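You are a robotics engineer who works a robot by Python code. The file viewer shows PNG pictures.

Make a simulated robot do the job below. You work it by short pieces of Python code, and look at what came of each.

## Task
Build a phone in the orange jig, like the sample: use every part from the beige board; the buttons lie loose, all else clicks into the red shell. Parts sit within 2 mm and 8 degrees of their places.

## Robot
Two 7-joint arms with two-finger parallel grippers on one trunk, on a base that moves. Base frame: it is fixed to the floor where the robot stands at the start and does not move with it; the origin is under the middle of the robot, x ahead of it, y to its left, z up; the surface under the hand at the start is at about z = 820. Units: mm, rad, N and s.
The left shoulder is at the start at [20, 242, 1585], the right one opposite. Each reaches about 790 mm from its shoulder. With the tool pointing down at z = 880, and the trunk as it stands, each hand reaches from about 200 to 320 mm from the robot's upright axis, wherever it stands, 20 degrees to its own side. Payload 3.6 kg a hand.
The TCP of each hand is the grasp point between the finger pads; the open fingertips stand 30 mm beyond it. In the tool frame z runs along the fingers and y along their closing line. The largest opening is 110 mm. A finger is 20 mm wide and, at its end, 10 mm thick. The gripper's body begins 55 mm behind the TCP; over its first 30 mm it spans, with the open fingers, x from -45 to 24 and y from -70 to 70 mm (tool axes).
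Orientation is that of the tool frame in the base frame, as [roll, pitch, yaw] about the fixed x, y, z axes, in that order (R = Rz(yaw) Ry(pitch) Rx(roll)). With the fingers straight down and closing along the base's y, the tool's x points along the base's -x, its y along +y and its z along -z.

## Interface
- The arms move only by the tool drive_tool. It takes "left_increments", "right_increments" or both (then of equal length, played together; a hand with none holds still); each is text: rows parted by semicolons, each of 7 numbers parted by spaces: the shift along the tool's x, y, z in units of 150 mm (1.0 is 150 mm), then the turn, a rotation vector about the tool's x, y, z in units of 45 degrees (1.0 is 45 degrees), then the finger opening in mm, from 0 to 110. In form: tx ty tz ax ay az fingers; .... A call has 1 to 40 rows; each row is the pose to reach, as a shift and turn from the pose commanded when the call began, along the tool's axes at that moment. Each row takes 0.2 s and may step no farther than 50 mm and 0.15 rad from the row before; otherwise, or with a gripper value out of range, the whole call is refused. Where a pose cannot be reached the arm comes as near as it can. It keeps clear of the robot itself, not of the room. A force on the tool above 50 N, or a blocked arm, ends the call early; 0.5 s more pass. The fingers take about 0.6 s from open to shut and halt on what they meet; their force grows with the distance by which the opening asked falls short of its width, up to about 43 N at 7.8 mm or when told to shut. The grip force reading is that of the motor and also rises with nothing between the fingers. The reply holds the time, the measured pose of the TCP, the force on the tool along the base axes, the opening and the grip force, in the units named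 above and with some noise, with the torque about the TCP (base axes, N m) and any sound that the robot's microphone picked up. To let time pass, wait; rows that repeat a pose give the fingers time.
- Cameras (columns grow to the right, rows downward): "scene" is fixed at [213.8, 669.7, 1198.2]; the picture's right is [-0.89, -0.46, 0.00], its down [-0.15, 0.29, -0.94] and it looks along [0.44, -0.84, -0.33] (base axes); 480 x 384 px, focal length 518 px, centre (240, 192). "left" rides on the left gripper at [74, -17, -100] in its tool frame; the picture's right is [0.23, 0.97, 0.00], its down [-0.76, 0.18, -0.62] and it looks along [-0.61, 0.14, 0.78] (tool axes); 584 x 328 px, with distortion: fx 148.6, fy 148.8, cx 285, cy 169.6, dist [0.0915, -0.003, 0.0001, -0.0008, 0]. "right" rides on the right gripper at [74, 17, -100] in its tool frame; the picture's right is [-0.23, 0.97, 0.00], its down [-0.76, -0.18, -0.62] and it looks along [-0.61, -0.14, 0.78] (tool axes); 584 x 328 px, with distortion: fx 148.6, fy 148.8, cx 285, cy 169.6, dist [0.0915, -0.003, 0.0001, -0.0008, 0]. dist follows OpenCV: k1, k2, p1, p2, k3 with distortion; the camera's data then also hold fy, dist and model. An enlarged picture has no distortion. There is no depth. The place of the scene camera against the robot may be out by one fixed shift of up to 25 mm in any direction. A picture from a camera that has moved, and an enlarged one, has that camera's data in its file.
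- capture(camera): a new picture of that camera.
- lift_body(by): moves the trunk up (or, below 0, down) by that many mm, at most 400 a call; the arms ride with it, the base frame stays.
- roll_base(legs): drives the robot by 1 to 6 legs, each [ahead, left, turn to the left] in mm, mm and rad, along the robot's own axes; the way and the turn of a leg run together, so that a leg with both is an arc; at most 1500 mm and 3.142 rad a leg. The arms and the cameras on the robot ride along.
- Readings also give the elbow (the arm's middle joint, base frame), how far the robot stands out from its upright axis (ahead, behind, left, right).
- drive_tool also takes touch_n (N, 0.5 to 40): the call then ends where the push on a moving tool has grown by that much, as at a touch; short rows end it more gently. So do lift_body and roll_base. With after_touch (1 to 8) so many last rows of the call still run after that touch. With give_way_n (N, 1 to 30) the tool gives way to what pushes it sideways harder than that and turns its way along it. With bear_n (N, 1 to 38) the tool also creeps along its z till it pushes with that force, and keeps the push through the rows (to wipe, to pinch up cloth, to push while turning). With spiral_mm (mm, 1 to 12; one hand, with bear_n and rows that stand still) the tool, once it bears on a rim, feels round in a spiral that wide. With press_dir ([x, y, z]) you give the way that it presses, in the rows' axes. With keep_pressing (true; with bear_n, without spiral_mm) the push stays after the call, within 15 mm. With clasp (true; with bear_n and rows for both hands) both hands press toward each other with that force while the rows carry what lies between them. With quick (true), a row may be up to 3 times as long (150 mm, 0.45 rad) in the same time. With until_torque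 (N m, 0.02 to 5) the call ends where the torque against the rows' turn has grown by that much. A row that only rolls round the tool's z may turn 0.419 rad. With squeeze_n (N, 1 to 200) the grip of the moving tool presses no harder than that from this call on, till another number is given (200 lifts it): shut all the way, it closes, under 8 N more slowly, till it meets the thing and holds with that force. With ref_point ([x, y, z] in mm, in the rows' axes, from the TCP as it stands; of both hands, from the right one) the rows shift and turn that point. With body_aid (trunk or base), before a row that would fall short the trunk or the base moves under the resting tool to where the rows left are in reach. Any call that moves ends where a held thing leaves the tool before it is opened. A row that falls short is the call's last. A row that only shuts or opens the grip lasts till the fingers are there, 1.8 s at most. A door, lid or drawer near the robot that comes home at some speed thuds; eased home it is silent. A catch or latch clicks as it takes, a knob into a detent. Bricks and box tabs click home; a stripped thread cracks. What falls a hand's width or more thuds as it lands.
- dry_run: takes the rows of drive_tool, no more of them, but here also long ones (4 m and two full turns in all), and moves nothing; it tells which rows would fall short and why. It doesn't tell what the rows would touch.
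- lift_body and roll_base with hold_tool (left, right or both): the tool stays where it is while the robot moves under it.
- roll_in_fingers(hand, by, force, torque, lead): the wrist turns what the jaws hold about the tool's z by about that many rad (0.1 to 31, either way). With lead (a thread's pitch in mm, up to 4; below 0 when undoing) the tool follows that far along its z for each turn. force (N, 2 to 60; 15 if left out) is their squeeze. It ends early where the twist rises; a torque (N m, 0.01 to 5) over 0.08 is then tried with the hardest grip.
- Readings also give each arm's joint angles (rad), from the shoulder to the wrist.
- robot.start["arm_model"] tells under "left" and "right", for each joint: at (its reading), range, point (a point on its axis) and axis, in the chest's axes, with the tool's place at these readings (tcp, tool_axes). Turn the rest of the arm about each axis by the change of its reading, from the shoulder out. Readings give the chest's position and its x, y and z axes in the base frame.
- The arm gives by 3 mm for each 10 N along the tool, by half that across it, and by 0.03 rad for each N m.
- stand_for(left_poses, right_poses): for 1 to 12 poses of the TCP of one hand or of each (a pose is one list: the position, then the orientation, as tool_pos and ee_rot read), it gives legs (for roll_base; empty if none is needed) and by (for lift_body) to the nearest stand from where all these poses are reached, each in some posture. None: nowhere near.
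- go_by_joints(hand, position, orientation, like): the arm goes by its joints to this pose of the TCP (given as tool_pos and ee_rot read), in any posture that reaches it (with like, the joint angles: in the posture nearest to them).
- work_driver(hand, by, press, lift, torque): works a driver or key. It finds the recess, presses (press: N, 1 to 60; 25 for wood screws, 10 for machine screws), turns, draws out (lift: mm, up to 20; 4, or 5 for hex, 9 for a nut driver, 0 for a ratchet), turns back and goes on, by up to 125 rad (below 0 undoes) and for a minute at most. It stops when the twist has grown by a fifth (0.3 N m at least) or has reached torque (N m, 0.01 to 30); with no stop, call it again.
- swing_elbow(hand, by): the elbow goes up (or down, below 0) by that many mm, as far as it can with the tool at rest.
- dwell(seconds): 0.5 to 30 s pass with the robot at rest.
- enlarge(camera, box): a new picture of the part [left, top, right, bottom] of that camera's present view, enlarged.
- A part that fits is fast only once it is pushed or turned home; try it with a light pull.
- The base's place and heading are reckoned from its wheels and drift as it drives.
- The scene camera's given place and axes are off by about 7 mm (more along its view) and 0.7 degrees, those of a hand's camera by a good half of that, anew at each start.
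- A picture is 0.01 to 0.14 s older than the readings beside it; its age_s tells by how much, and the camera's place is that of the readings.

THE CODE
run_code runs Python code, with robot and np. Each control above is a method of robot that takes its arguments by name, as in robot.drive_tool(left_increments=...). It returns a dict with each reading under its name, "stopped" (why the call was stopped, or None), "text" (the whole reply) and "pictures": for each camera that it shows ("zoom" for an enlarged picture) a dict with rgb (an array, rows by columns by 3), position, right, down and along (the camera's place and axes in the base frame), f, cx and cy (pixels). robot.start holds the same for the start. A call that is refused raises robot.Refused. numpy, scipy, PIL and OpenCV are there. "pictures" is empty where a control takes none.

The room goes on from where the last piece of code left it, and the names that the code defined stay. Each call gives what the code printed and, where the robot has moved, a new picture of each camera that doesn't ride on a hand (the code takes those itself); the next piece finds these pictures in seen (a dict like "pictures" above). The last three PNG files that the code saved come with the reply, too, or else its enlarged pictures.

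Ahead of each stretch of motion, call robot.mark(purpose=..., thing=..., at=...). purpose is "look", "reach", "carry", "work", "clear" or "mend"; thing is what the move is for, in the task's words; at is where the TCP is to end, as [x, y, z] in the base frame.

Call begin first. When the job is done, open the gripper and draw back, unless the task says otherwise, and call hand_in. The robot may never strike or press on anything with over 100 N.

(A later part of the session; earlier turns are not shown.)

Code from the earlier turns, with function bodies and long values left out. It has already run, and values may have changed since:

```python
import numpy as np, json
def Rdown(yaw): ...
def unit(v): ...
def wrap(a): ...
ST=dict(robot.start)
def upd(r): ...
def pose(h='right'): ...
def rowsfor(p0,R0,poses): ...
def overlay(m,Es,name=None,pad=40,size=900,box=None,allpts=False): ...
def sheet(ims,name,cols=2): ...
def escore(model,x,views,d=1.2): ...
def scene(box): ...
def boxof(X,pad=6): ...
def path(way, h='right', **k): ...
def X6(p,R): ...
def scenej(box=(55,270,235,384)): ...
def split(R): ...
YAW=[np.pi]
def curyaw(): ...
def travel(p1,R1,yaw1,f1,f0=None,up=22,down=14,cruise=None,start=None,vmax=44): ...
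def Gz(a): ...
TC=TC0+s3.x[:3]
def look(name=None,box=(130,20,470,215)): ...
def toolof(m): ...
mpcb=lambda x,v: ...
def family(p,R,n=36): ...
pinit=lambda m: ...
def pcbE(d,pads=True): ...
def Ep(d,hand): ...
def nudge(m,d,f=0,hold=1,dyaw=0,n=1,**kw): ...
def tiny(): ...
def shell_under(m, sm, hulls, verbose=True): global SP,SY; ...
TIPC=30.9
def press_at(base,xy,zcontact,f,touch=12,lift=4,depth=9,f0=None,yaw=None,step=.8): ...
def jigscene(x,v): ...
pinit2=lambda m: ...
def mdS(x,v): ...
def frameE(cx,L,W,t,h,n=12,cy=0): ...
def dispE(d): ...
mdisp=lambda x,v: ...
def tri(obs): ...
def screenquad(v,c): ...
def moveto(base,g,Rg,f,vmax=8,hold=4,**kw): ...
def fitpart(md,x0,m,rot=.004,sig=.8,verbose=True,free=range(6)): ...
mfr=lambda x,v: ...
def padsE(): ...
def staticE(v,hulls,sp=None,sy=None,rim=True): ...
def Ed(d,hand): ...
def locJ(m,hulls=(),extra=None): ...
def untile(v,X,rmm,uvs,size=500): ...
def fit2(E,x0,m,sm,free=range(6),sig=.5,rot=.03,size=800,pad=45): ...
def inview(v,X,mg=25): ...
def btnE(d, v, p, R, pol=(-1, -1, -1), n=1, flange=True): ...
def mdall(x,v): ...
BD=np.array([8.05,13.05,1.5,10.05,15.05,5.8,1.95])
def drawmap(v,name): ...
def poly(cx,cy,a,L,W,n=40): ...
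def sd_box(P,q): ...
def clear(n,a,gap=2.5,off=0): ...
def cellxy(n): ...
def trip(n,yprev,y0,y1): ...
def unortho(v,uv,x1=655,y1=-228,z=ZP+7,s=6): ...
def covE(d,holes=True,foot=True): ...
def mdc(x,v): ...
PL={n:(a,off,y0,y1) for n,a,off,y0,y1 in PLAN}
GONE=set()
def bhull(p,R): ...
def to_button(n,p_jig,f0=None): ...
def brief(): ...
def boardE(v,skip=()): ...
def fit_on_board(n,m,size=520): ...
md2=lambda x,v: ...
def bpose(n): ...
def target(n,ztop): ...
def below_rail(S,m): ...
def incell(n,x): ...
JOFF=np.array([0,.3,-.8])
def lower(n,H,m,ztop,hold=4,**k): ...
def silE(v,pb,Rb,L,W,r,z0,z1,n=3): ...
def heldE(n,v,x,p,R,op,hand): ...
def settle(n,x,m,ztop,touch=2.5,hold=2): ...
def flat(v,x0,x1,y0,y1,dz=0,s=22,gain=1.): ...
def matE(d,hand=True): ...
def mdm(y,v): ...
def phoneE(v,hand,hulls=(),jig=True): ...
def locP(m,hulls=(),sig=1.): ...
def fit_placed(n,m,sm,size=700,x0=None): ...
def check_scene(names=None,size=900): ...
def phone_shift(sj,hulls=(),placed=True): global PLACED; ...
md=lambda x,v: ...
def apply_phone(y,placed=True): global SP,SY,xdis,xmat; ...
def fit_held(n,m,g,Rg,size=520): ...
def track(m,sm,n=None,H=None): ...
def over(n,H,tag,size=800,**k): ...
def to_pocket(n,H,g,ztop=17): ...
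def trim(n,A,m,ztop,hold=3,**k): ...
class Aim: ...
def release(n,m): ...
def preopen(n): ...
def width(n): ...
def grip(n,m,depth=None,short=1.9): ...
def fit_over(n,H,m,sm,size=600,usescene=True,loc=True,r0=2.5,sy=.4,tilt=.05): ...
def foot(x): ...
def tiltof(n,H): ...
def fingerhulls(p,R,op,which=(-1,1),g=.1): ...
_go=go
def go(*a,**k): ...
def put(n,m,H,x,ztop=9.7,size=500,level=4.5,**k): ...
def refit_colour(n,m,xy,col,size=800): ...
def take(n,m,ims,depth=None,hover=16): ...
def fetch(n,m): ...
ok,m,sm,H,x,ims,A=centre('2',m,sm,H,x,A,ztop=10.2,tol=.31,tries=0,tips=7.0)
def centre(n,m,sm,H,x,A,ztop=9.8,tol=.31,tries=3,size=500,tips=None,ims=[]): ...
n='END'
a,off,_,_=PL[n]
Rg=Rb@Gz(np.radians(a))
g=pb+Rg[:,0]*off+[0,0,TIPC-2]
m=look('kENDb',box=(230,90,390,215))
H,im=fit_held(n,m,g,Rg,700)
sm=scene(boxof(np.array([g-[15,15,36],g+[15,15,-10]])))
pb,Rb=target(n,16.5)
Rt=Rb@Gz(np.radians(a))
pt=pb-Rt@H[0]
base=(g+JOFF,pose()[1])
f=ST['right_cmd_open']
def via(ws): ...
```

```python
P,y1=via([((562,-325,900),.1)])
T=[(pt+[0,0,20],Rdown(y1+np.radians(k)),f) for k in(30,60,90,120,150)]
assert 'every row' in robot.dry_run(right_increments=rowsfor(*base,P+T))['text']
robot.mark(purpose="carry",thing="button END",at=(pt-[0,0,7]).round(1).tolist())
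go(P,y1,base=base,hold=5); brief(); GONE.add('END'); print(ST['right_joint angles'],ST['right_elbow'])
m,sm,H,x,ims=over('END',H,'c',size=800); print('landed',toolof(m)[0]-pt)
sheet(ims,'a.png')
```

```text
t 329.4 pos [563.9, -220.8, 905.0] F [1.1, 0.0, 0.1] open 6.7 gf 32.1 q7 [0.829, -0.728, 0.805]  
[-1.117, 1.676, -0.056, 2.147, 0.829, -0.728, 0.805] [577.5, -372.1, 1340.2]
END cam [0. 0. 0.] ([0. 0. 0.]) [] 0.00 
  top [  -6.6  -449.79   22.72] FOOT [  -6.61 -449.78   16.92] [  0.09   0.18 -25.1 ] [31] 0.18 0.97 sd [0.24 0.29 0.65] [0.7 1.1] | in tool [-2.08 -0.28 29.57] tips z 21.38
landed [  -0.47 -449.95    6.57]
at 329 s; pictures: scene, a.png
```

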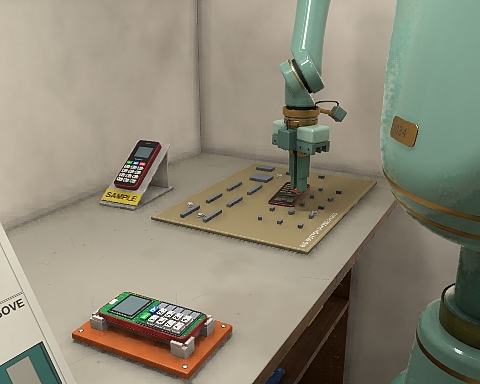

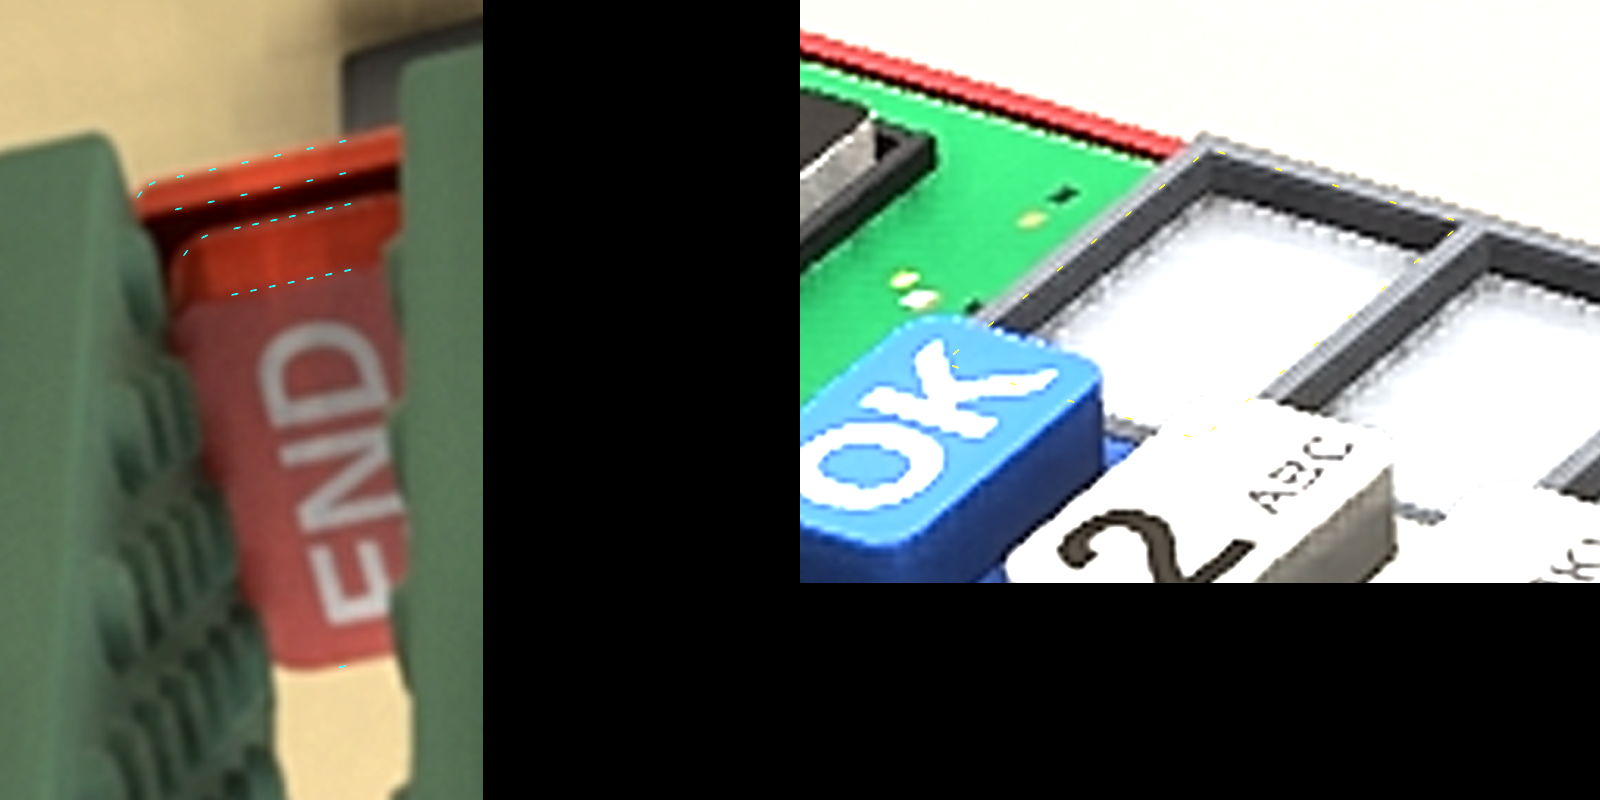

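```python
print([l for l in ST['text'].split('\n') if not l.startswith(('left_','chest','trunk','stands'))])
Q,E=family(*pose(),144); k=Q[:,5]<0
for q,e in zip(Q[k],E[k]):
    if e[2]>1280: print('  ',e.round(0),q.round(2))
base=pose(); YAW[0]=np.radians(246); print(np.degrees(curyaw()))
P,y1=travel(pt,Rt,np.radians(271),f,start=base,up=0); print(robot.dry_run(right_increments=rowsfor(*base,P))['text'])
tiny()
```

```text
['time_s: 329.4', 'right_tool_pos: [563.9, -220.8, 905.0]', 'right_ee_rot: [3.136, 0.0, -1.992]', 'right_force: [1.1, 0.0, 0.1]', 'right_moment: [-0.01, 0.01, 0.0]', 'right_opening: 6.7', 'right_grasp_force: 32.1', 'right_joint angles: [-1.117, 1.676, -0.056, 2.147, 0.829, -0.728, 0.805]', 'right_elbow: [577.5, -372.1, 1340.2]', 'right hand out of reach, approached as far as the arm can: row 7 (row 7: joint 1 at its end (1 is at the shoulder); short by 37.0 mm and 0.035 rad)', "right joints allow a turn about the tool's z of: [3.316, -3.84]", 'robot x, y, heading: [193.6, 31.8, 0.624]', 'stops so far: 1']
   [ 553. -394. 1327.] [-1.09  1.56 -0.    2.15  0.93 -0.83  0.67]
   [ 544. -400. 1322.] [-1.08  1.52  0.01  2.15  0.95 -0.86  0.64]
   [ 536. -405. 1317.] [-1.07  1.48  0.03  2.15  0.98 -0.89  0.6 ]
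   [ 528. -409. 1312.] [-1.06  1.45  0.04  2.15  1.   -0.93  0.57]
   [ 519. -414. 1306.] [-1.05  1.41  0.05  2.15  1.02 -0.96  0.54]
   [ 511. -417. 1301.] [-1.04  1.37  0.06  2.15  1.03 -0.99  0.51]
   [ 502. -421. 1295.] [-1.03  1.34  0.07  2.15  1.05 -1.02  0.48]
   [ 493. -424. 1289.] [-1.01  1.3   0.09  2.15  1.06 -1.06  0.46]
   [ 485. -426. 1283.] [-1.    1.26  0.1   2.15  1.08 -1.09  0.43]
   [ 636.  -11. 1280.] [ 1.44  0.1   2.54  2.15 -0.48 -1.11 -2.83]
   [ 641.  -18. 1286.] [ 1.47  0.14  2.57  2.15 -0.49 -1.07 -2.88]
   [ 584. -369. 1343.] [-1.14  1.71 -0.04  2.15  0.81 -0.71  0.84]
   [ 576. -376. 1340.] [-1.13  1.67 -0.03  2.15  0.84 -0.74  0.79]
   [ 568. -382. 1335.] [-1.12  1.63 -0.02  2.15  0.88 -0.77  0.75]
   [ 561. -389. 1331.] [-1.11  1.6  -0.    2.15  0.9  -0.8   0.71]
245.86680720994002
every row is in reach
at 329 s; pictures: scene, a.png
```

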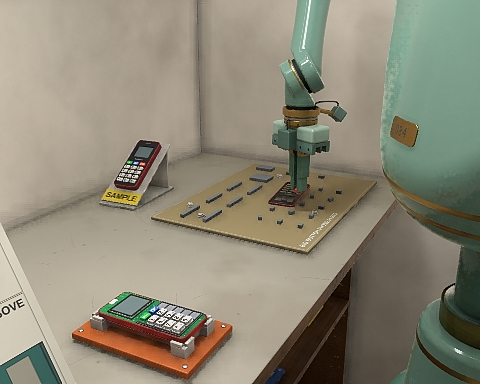

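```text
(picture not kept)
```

```python
robot.mark(purpose="mend",thing="button END",at=pose()[0].round(1).tolist())
upd(robot.swing_elbow(hand='right',by=-70)); print(ST['right_joint angles'],ST['right_elbow']); brief()
base=(pose()[0]+JOFF,pose()[1])
robot.mark(purpose="carry",thing="button END",at=(pt-[0,0,7]).round(1).tolist())
P,y1=travel(pt+[0,0,1],Rt,np.radians(271),f,start=base,up=0)
go(P,y1,base=base,hold=5); brief(); print(ST['right_joint angles'],ST['right_elbow'])
if np.linalg.norm(pose()[0]-pt)<8:
    m,sm,H,x,ims=over('END',H,'c',size=800); print('landed',toolof(m)[0]-pt); sheet(ims,'a.png')
else: tiny()
```

```text
[-1.112, 1.531, 0.028, 2.143, 0.939, -0.84, 0.642] [546.1, -395.6, 1327.3]
t 330.4 pos [564.1, -221.7, 904.0] F [-0.3, 0.5, -0.7] open 6.7 gf 32.7 q7 [0.939, -0.84, 0.642]  
t 334.3 pos [565.5, 229.3, 898.8] F [-0.2, -0.1, 0.2] open 6.7 gf 31.9 q7 [1.157, -2.007, 0.531]  
[0.578, 0.127, -0.894, 1.372, 1.157, -2.007, 0.531] [515.4, -54.6, 1096.1]
END cam [ 0.32 -0.79  0.25] ([-0.   -0.05  0.06]) [175] 0.23 
  top [ 0.89  0.   16.52] FOOT [ 0.91 -0.15 10.72] [-1.55 -0.18 -0.18] [31, 27] 0.15 1.00 sd [0.06 0.03 0.04] [0.5 0.8] | in tool [-2.06 -0.35 29.68] tips z 15.31
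landed [ 0.88 -0.2   0.49]
at 334 s; pictures: scene, a.png
```

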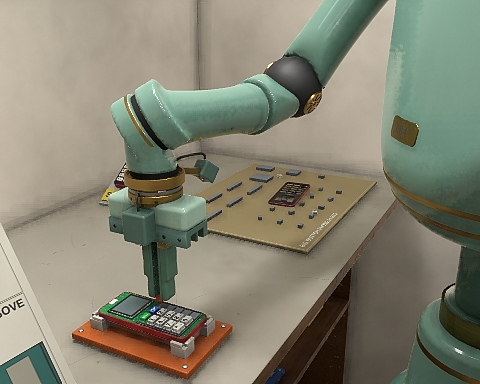

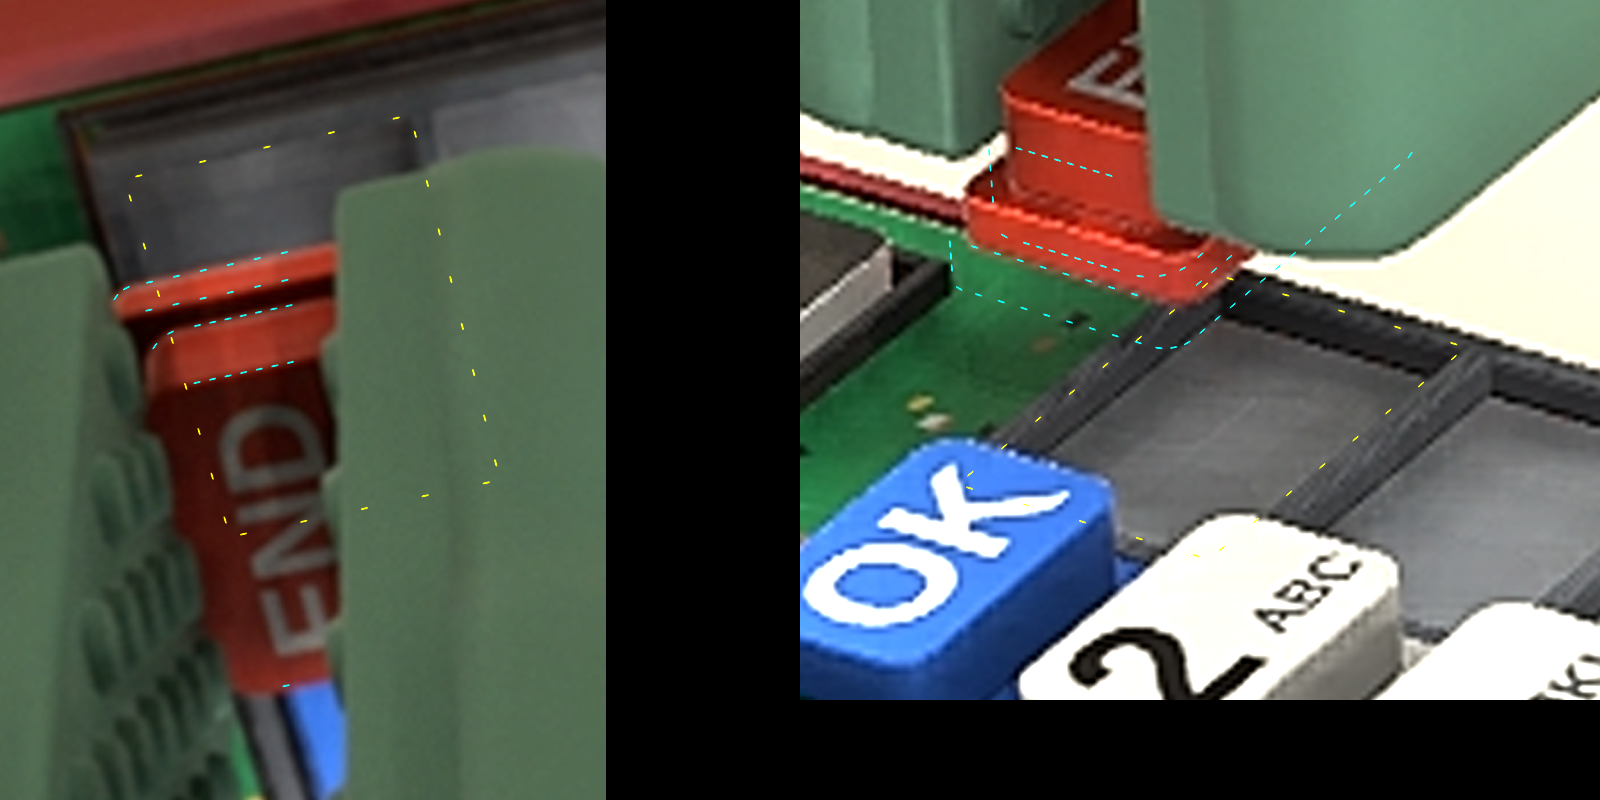

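```python
_fit_over=fit_over
def fit_multi(n,H,m,sm,size=800):
    p,R=toolof(m); u=unit(TC-H[0]); best=None
    for s in np.arange(-1,3.1,.25):
        x=X6(p+R@(H[0]+u*s),R@H[1]); sc=escore(lambda x,v: heldE(n,v,x,p,R,m['op'],False),x,[sm],1.5)
        if best is None or sc>best[0]: best=(sc,s)
    print('ray shift',best[1]); return _fit_over(n,(H[0]+u*best[1],H[1]),m,sm,size,loc=False)
H,x,ims=fit_multi('END',H,m,sm)
sheet(ims+[flat(m,-6,34,-32,8,s=20,gain=1.7)],'a.png')
```

```text
ray shift 1.75
END  
  top [ 0.68 -0.74 17.94] FOOT [ 0.65 -0.85 12.14] [-1.04  0.27 -0.15] [31, 39] 0.19 1.00 sd [0.06 0.02 0.03] [0.4 0.6] | in tool [-1.32 -0.13 28.26] tips z 15.31
at 334 s; pictures: a.png
```

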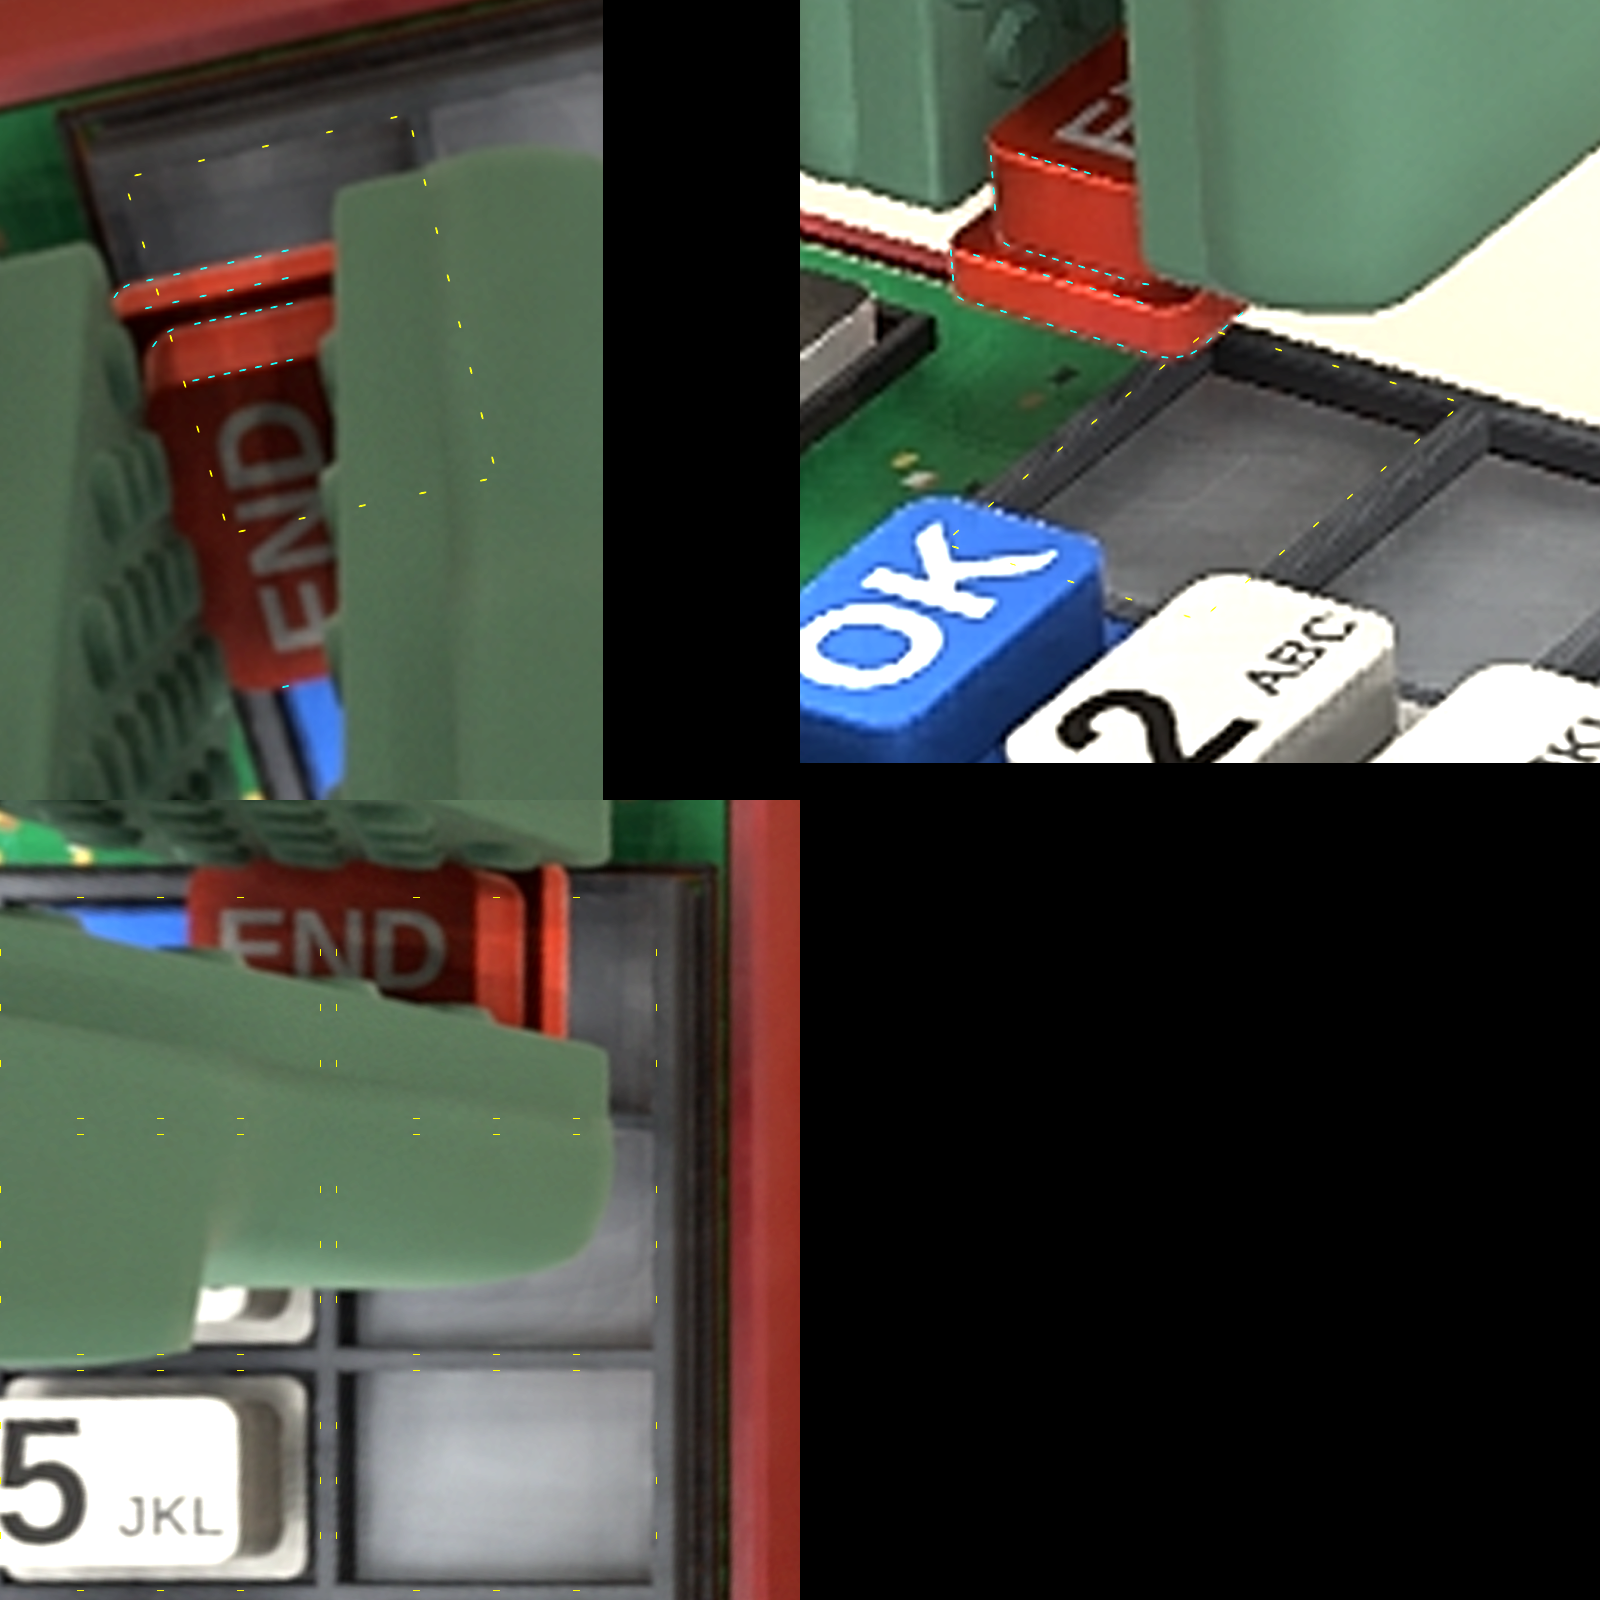

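```python
BIAS=np.array([0,-.15,0])
ok,m,sm,H,x,ims,A=put('END',m,H,x,ztop=9.7,tol=.3)
sheet(ims,'a.png')
```

```text
t 336.0 pos [564.1, 229.0, 891.7] F [0.5, -0.4, 0.2] open 6.7 gf 32.7 q7 [1.126, -1.963, 0.503]  
END cam [ 0.58 -0.77 -0.28] ([ 0.02 -0.07  0.08]) [169] 0.28 
  top [-0.35 -0.85  9.55] FOOT [-0.29 -0.92  3.75] [-0.66 -0.65  0.3 ] [31, 39] 0.22 0.96 sd [0.07 0.03 0.04] [0.4 0.9] | in tool [-1.35 -0.16 28.3 ] tips z 6.95
trim [0.14 0.55 0.02]
t 336.9 pos [563.0, 230.5, 891.6] F [-0.2, -0.6, -0.9] open 6.7 gf 31.8 q7 [1.122, -1.965, 0.515]  
END cam [ 1.02 -0.67 -0.44] ([ 0.01 -0.06  0.06]) [171] 0.26 
  top [-0.49  0.24  9.52] FOOT [-0.39  0.17  3.72] [-0.7  -0.93 -0.54] [31, 31] 0.22 0.96 sd [0.07 0.03 0.04] [0.4 1. ] | in tool [-1.34 -0.18 28.29] tips z 6.91
trim [ 0.26 -0.3   0.05]
t 337.8 pos [564.1, 229.1, 891.3] F [-0.6, 0.0, 0.6] open 6.7 gf 32.0 q7 [1.126, -1.965, 0.506]  
END cam [ 0.54  0.24 -0.26] ([ 0.01 -0.05  0.06]) [169] 0.24 
  top [ 0.28 -0.3   9.79] FOOT [ 0.35 -0.38  4.  ] [-0.72 -0.67 -0.02] [31, 36] 0.20 0.95 sd [0.07 0.03 0.04] [0.4 0.9] | in tool [-1.34 -0.12 28.28] tips z 7.18
trim [-0.27  0.19 -0.15]
t 338.7 pos [564.2, 229.5, 890.8] F [-1.1, -0.3, -0.2] open 6.7 gf 31.9 q7 [1.126, -1.962, 0.49]  
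END cam [ 1.09  0.02 -0.24] ([ 0.01 -0.06  0.07]) [174] 0.25 
  top [0.4  0.06 9.28] FOOT [ 0.51 -0.    3.48] [-0.66 -1.06  0.8 ] [31, 30] 0.21 0.99 sd [0.08 0.03 0.04] [0.4 1. ] | in tool [-1.34 -0.15 28.28] tips z 6.66
NOT CENTRED
at 339 s; pictures: scene, a.png
```

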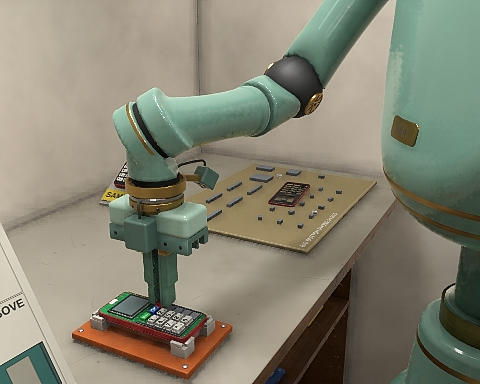

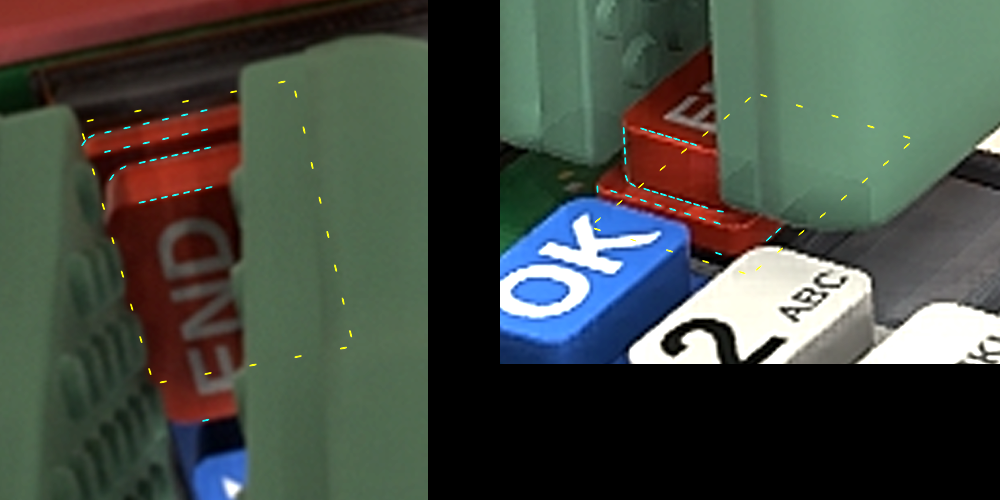

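```python
class Aim:
    def __init__(s): s.c=np.zeros(3); s.e=[]
    def see(s,x): s.e.append(x[:3]-s.c)
    def now(s):
        E=np.array(s.e); w=np.ones(len(E)); w[0]=.6; return (E*w[:,None]).sum(0)/w.sum()+s.c
A2=Aim(); A2.c=A.c; A2.e=A.e; A=A2
ok,m,sm,H,x,ims,A=centre('END',m,sm,H,x,A,ztop=9.6,tol=.34,tries=3)
sheet(ims,'a.png')
```

```text
trim [-0.02 -0.06  0.13]
t 339.6 pos [564.2, 230.6, 891.0] F [1.2, -0.9, 0.2] open 6.7 gf 32.2 q7 [1.126, -1.967, 0.503]  
END cam [ 0.32 -0.61 -0.49] ([ 0.01 -0.06  0.07]) [170] 0.26 
  top [-0.35 -0.19  9.91] FOOT [-0.28 -0.27  4.11] [-0.77 -0.73  0.31] [31, 37] 0.22 0.97 sd [0.07 0.03 0.04] [0.4 0.9] | in tool [-1.34 -0.15 28.3 ] tips z 7.31
t 340.4 pos [564.3, 230.9, 890.7] F [-0.6, -0.1, 0.8] open 12.8 gf 0.0 q7 [1.126, -1.965, 0.503]  
END placed: in cell [ 0.23 -0.03  6.67] [0.07 0.06 0.17] [56, 31] 0.17 0.97 sd [0.03 0.03 0.03]
at 340 s; pictures: scene, a.png
```

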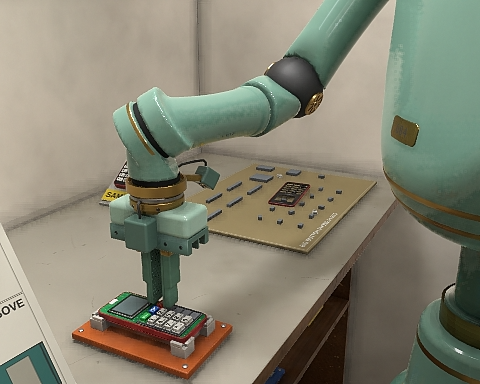

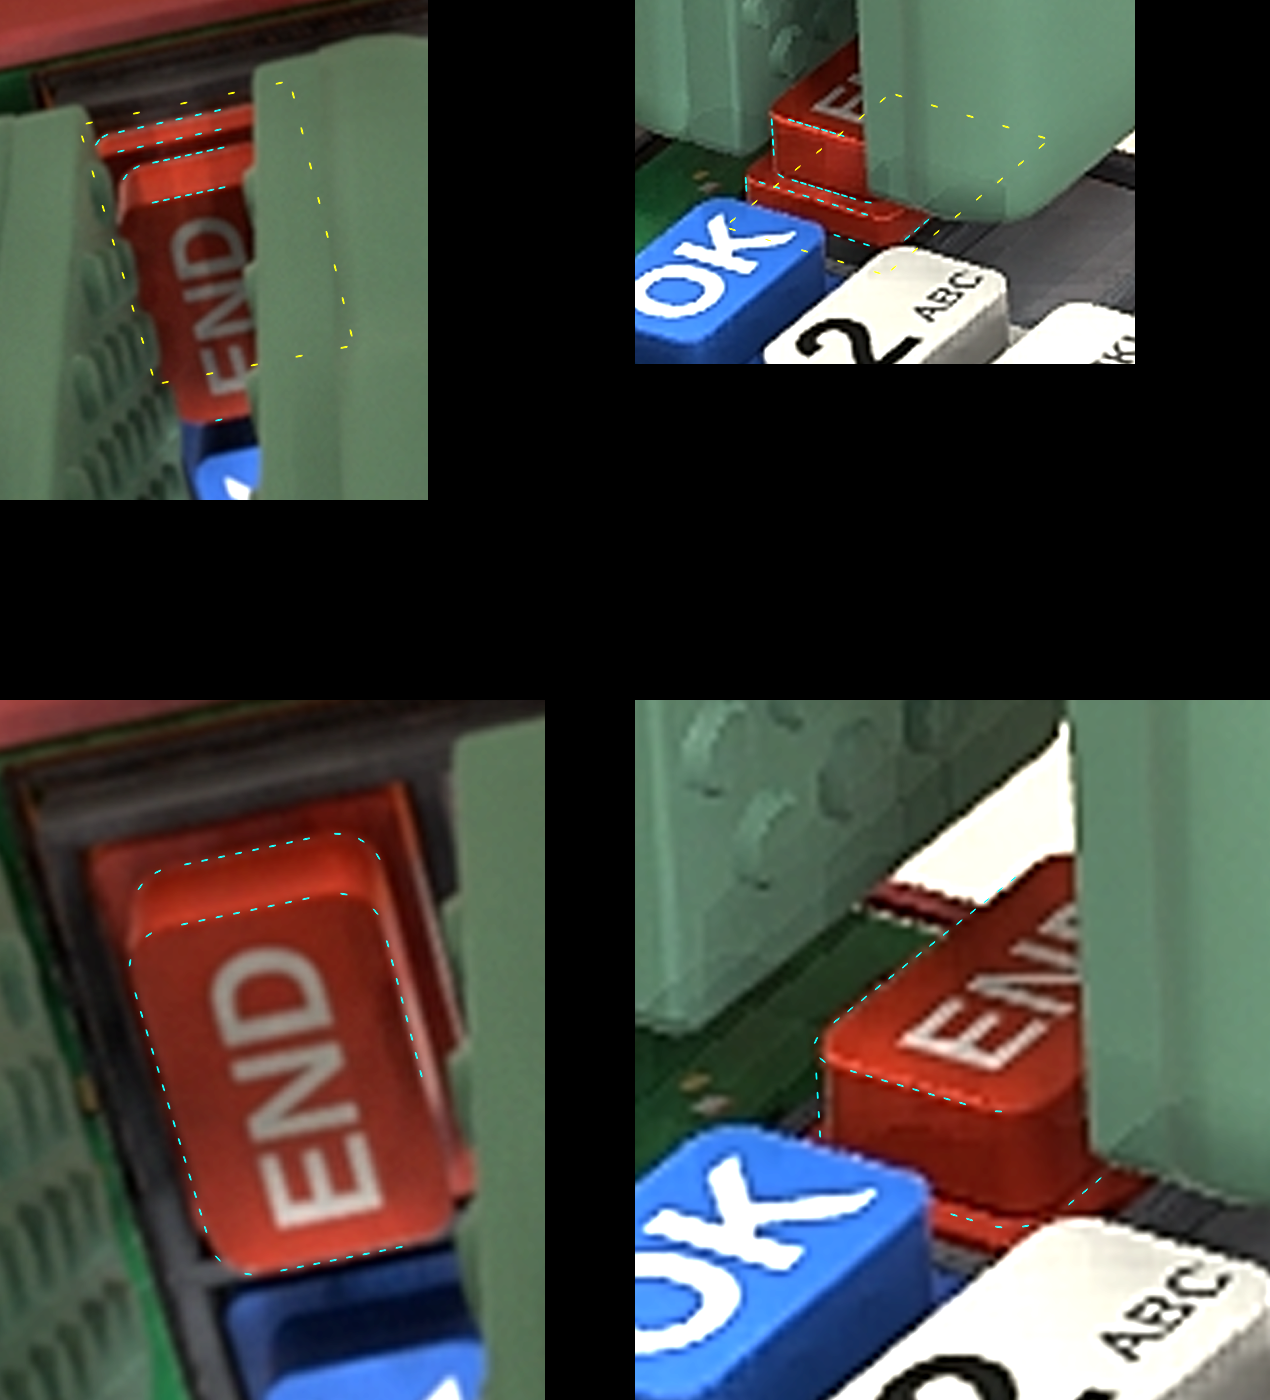

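```python
def go(*a,**k):
    ok=_go(*a,**k); assert ok,'path not in reach'; assert not ST['stopped'],ST['stopped']; assert 'out of reach' not in ST['text'],ST['text']; return ok
def take(n,m,ims,depth=None,hover=16.5):
    g,Rg=grip(n,m,depth); print(ST['right_joint angles'])
    m=look('k'+n+'b',box=(230,90,390,215)); H,im=fit_held(n,m,g,Rg,500); ims.append(im); KEEP.update(H=H,g=g)
    if not(ST['right_grasp_force']>4 and abs(ST['right_opening']-width(n)+.7)<.8): sheet(ims,'a.png',cols=3); raise AssertionError('bad grip')
    pt=to_pocket(n,H,g,hover)
    m=look('k'+n+'c'); sm=scenej(); track(m,sm,n,H); p,R=toolof(m); locP(m,[bhull(p+R@H[0],R@H[1])])
    H,x,im=fit_multi(n,H,m,sm,500); print('landed',toolof(m)[0]-pt); ims+=im
    return m,sm,H,x,ims
KEEP={}
m,ims=fetch('6',m); ims.append(check_scene(size=500)); print(ST['right_joint angles'],ST['right_elbow'])
m,sm,H,x,ims=take('6',m,ims)
sheet(ims,'a.png',cols=3)
```

```text
t 346.5 pos [529.0, -226.0, 869.0] F [-0.1, -0.3, -0.2] open 12.8 gf 0.1 q7 [1.014, -1.606, 2.267]  
6 cam [-0.87  1.64 -0.46] [156] 0.26 | button moved [-0.03 -0.02] 0.5 [39] 0.31 0.97 free z 1.48 | in tool [-2.91  0.12 36.88]
landed [-0.7   1.13 -1.02] clearance 4.9
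scene: 7 (-0.11 0.34 -0.1) 0.34; 4 (0.12 -0.02 -0.5) 0.33; 1 (0.17 0.38 -0.8) 0.32; CALL (0.22 -0.07 -0.4) 0.11; * (0.09 0.15 -0.2) 0.35; 5 (-0.04 0.22 0.2) 0.20; 0 (-0.26 0.19 0.2) 0.22; OK (-0.16 0.25 0.5) 0.16; 8 (-0.09 0.27 -0.5) 0.24; 2 (-0.06 -0.15 0.2) 0.19; END (0.03 -0.08 0.1) 0.10 | display moved [-0.11  0.01] 0.03
[-0.794, 0.429, 0.316, 2.101, 1.014, -1.606, 2.267] [291.4, -365.9, 1149.5]
t 348.2 pos [528.5, -225.3, 861.6] F [-0.1, 0.9, -0.3] open 7.4 gf 7.5 q7 [0.995, -1.595, 2.253]  
[-0.778, 0.429, 0.298, 2.073, 0.995, -1.595, 2.253]
held [-1.43 -0.18 28.19] rose 0.71 [ 0.03 -0.69 -0.04] [31] 0.21 0.95
t 354.3 pos [542.4, 227.4, 901.8] F [-0.4, -0.2, -0.6] open 7.5 gf 7.9 q7 [1.15, -2.025, 0.599]  
ray shift 1.0
6  
  top [ 1.42 -1.55 20.6 ] FOOT [ 1.47 -1.69 14.81] [-1.47 -0.44 -0.08] [34, 42] 0.17 0.99 sd [0.06 0.02 0.03] [0.4 0.7] | in tool [-0.94 -0.14 27.26] tips z 16.95
landed [ 1.5  -1.05  3.16]
at 354 s; pictures: scene, a.png
```

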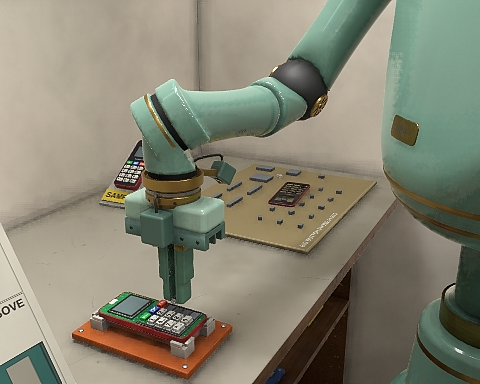

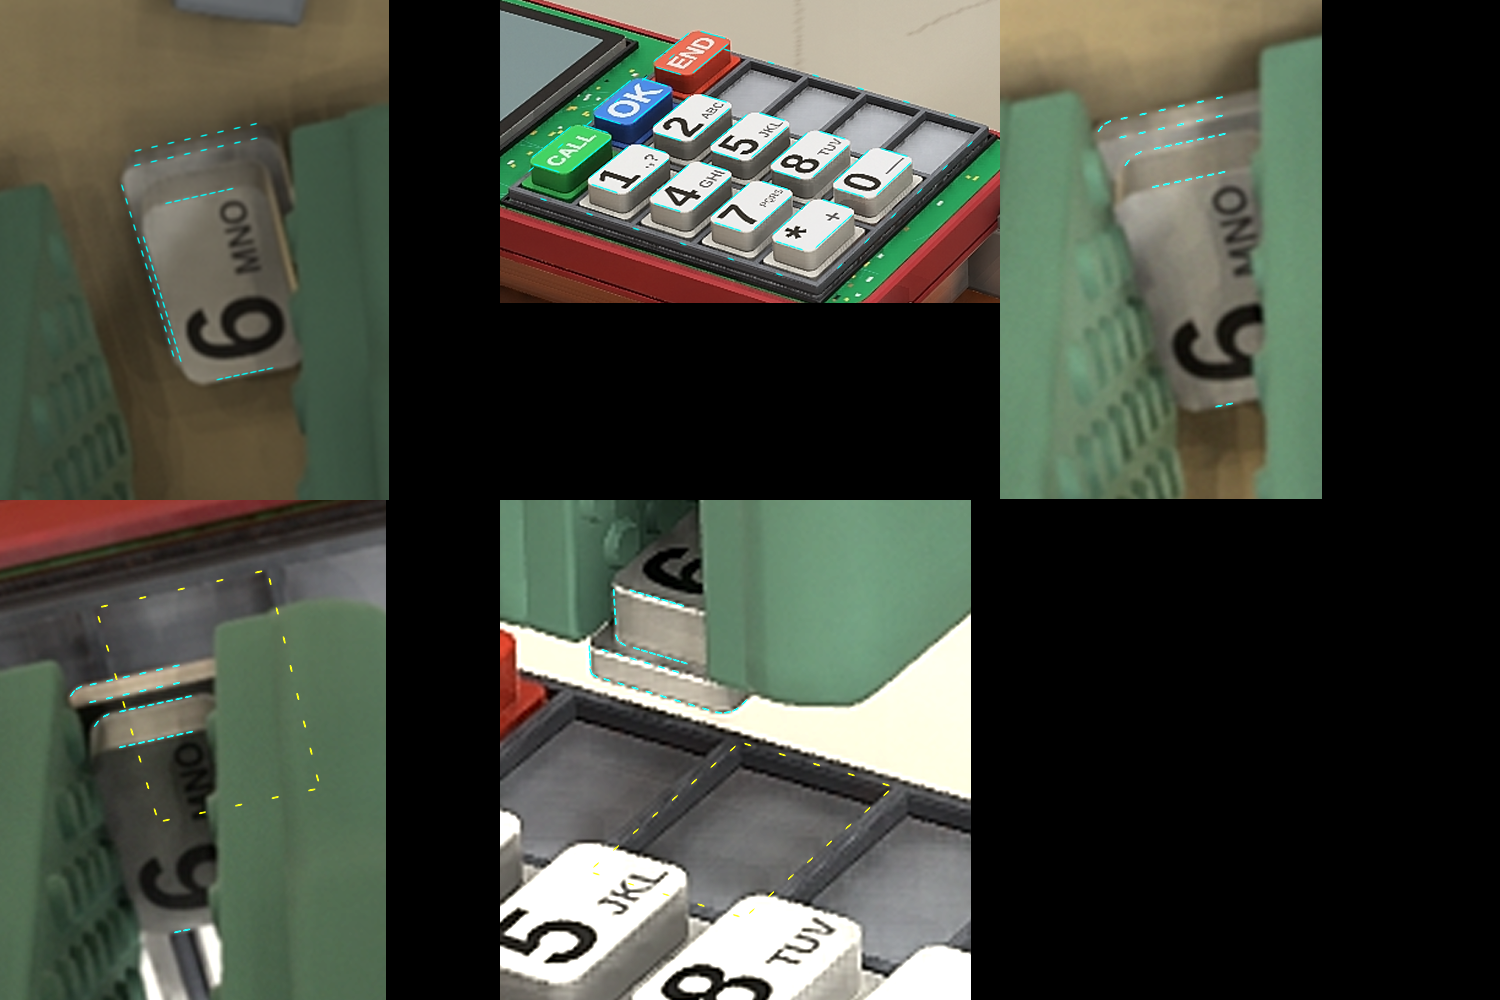

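```python
ok,m,sm,H,x,ims,A=put('6',m,H,x,ztop=9.7,tol=.33); sheet(ims,'a.png'); print(ok)
```

```text
t 356.0 pos [540.2, 230.7, 890.4] F [-0.7, 0.2, -0.3] open 7.5 gf 7.8 q7 [1.127, -1.988, 0.571]  
6 cam [ 0.46 -0.46 -0.5 ] ([ 0.01 -0.03  0.03]) [112] 0.16 
  top [0.17 0.03 9.61] FOOT [ 0.11 -0.16  3.81] [-1.86  0.56 -0.05] [34, 31] 0.22 0.94 sd [0.07 0.03 0.04] [0.4 0.8] | in tool [-0.96 -0.25 27.27] tips z 5.99
t 356.8 pos [540.3, 230.9, 890.1] F [-0.3, 0.6, 0.0] open 12.5 gf 0.0 q7 [1.126, -1.986, 0.569]  
6 placed: in cell [ 0.31 -0.02  6.68] [-0.36  0.1   0.05] [51, 31] 0.13 0.98 sd [0.03 0.03 0.04]
True
at 357 s; pictures: scene, a.png
```

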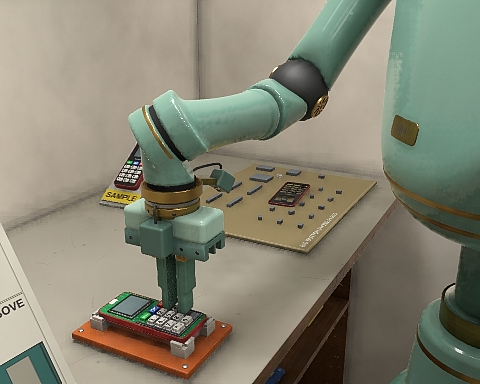

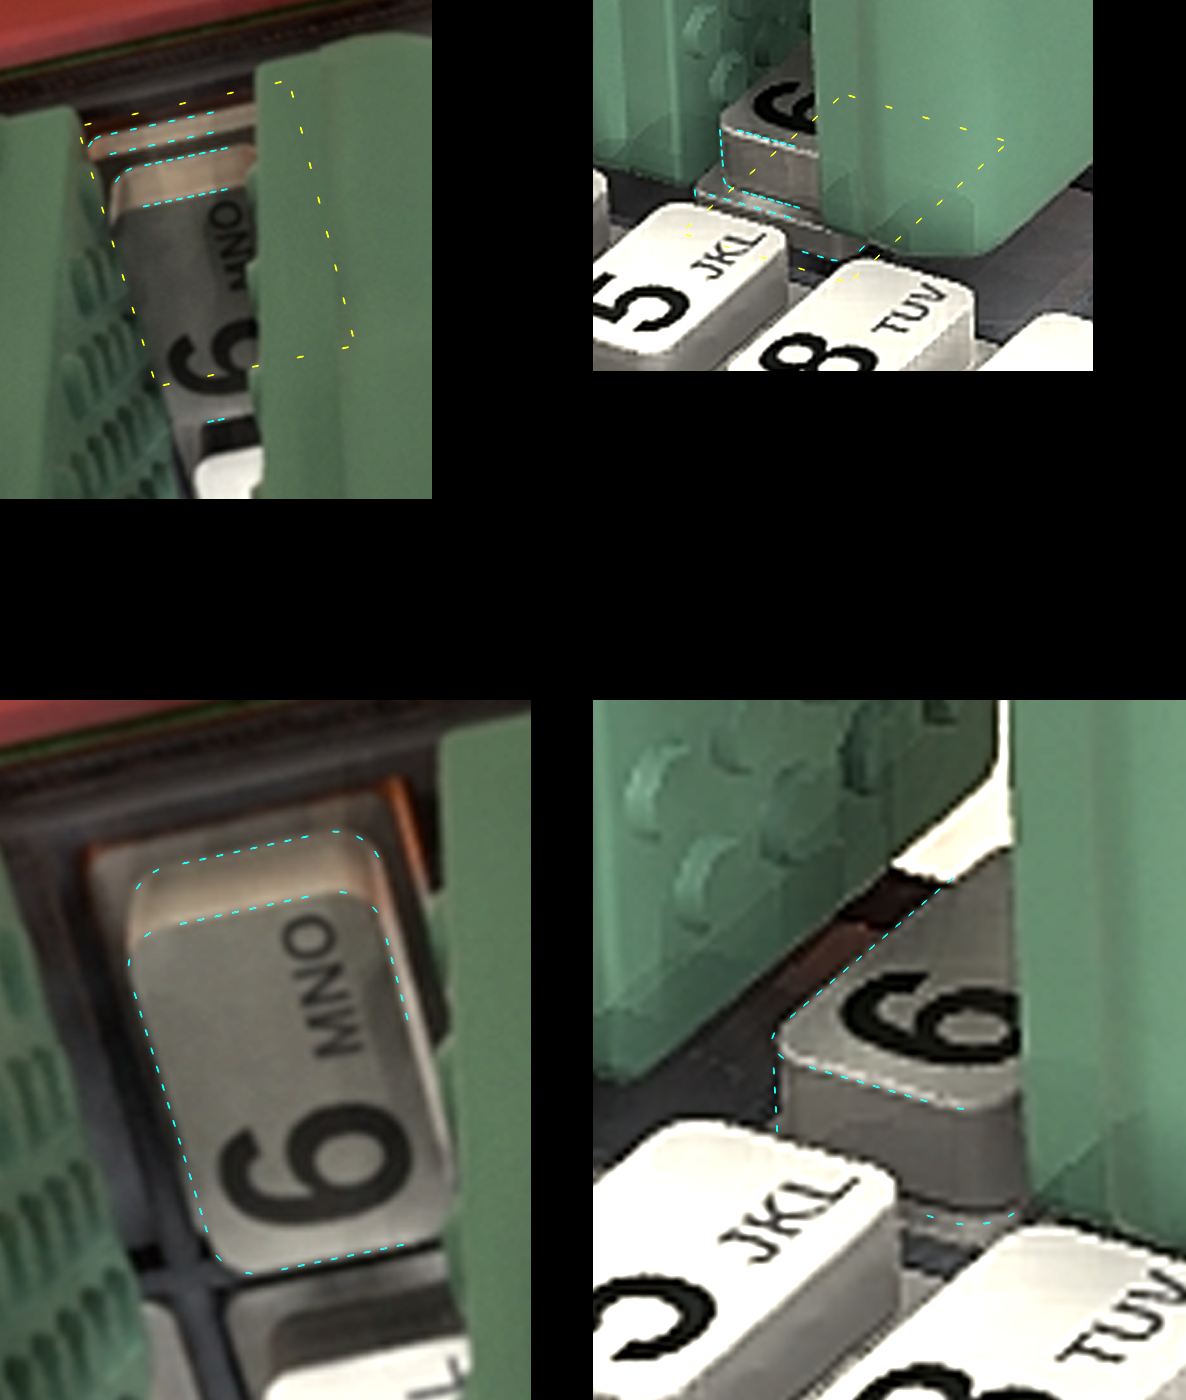

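```python
import inspect
n='#'
m,ims=fetch(n,m); ims.append(check_scene(size=500)); m,sm,H,x,ims=take(n,m,ims); sheet(ims,'a.png',cols=3)
```

```text
t 360.7 pos [773.3, -148.2, 868.9] F [-0.9, -0.4, -0.8] open 12.5 gf 0.0 q7 [1.417, -1.435, -1.201]  
# cam [0.48 0.92 0.73] [77] 0.18 | button moved [-0.09  0.06] 0.0 [39] 0.04 1.00 free z 0.19 | in tool [-1.    0.2  36.61]
landed [-0.57  0.48 -1.28] clearance 4.7
scene: 7 (-0.11 0.34 -0.2) 0.33; 4 (0.11 -0.03 -0.5) 0.32; 1 (0.17 0.37 -0.8) 0.30; CALL (0.21 -0.07 -0.4) 0.11; * (0.10 0.15 -0.2) 0.34; 5 (-0.04 0.21 0.2) 0.18; 0 (-0.25 0.19 0.2) 0.19; OK (-0.17 0.25 0.6) 0.15; 8 (-0.08 0.27 -0.5) 0.21; 2 (-0.06 -0.15 0.2) 0.17; END (0.03 -0.08 0.1) 0.09; 6 (0.07 -0.04 0.1) 0.14 | display moved [-0.11  0.01] 0.03
t 362.8 pos [774.0, -147.7, 860.2] F [0.0, -0.3, 0.5] open 6.8 gf 31.1 q7 [1.41, -1.429, -1.232]  
[0.257, 0.93, -0.534, 1.306, 1.41, -1.429, -1.232]
held [-1.34 -0.23 28.07] rose 0.83 [ 0.05 -0.23 -0.08] [30] 0.15 1.00
t 366.7 pos [519.6, 227.4, 899.3] F [-0.7, 0.7, 0.1] open 6.8 gf 31.4 q7 [1.152, -2.049, 0.66]  
ray shift 1.0
#  
  top [ 1.62 -0.56 19.13] FOOT [ 1.78 -0.49 13.33] [ 0.69 -1.52 -0.2 ] [31, 41] 0.21 0.97 sd [0.07 0.03 0.04] [0.4 0.9] | in tool [-0.96 -0.04 27.28] tips z 15.51
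landed [ 1.98 -0.01  1.84]
at 367 s; pictures: scene, a.png
```

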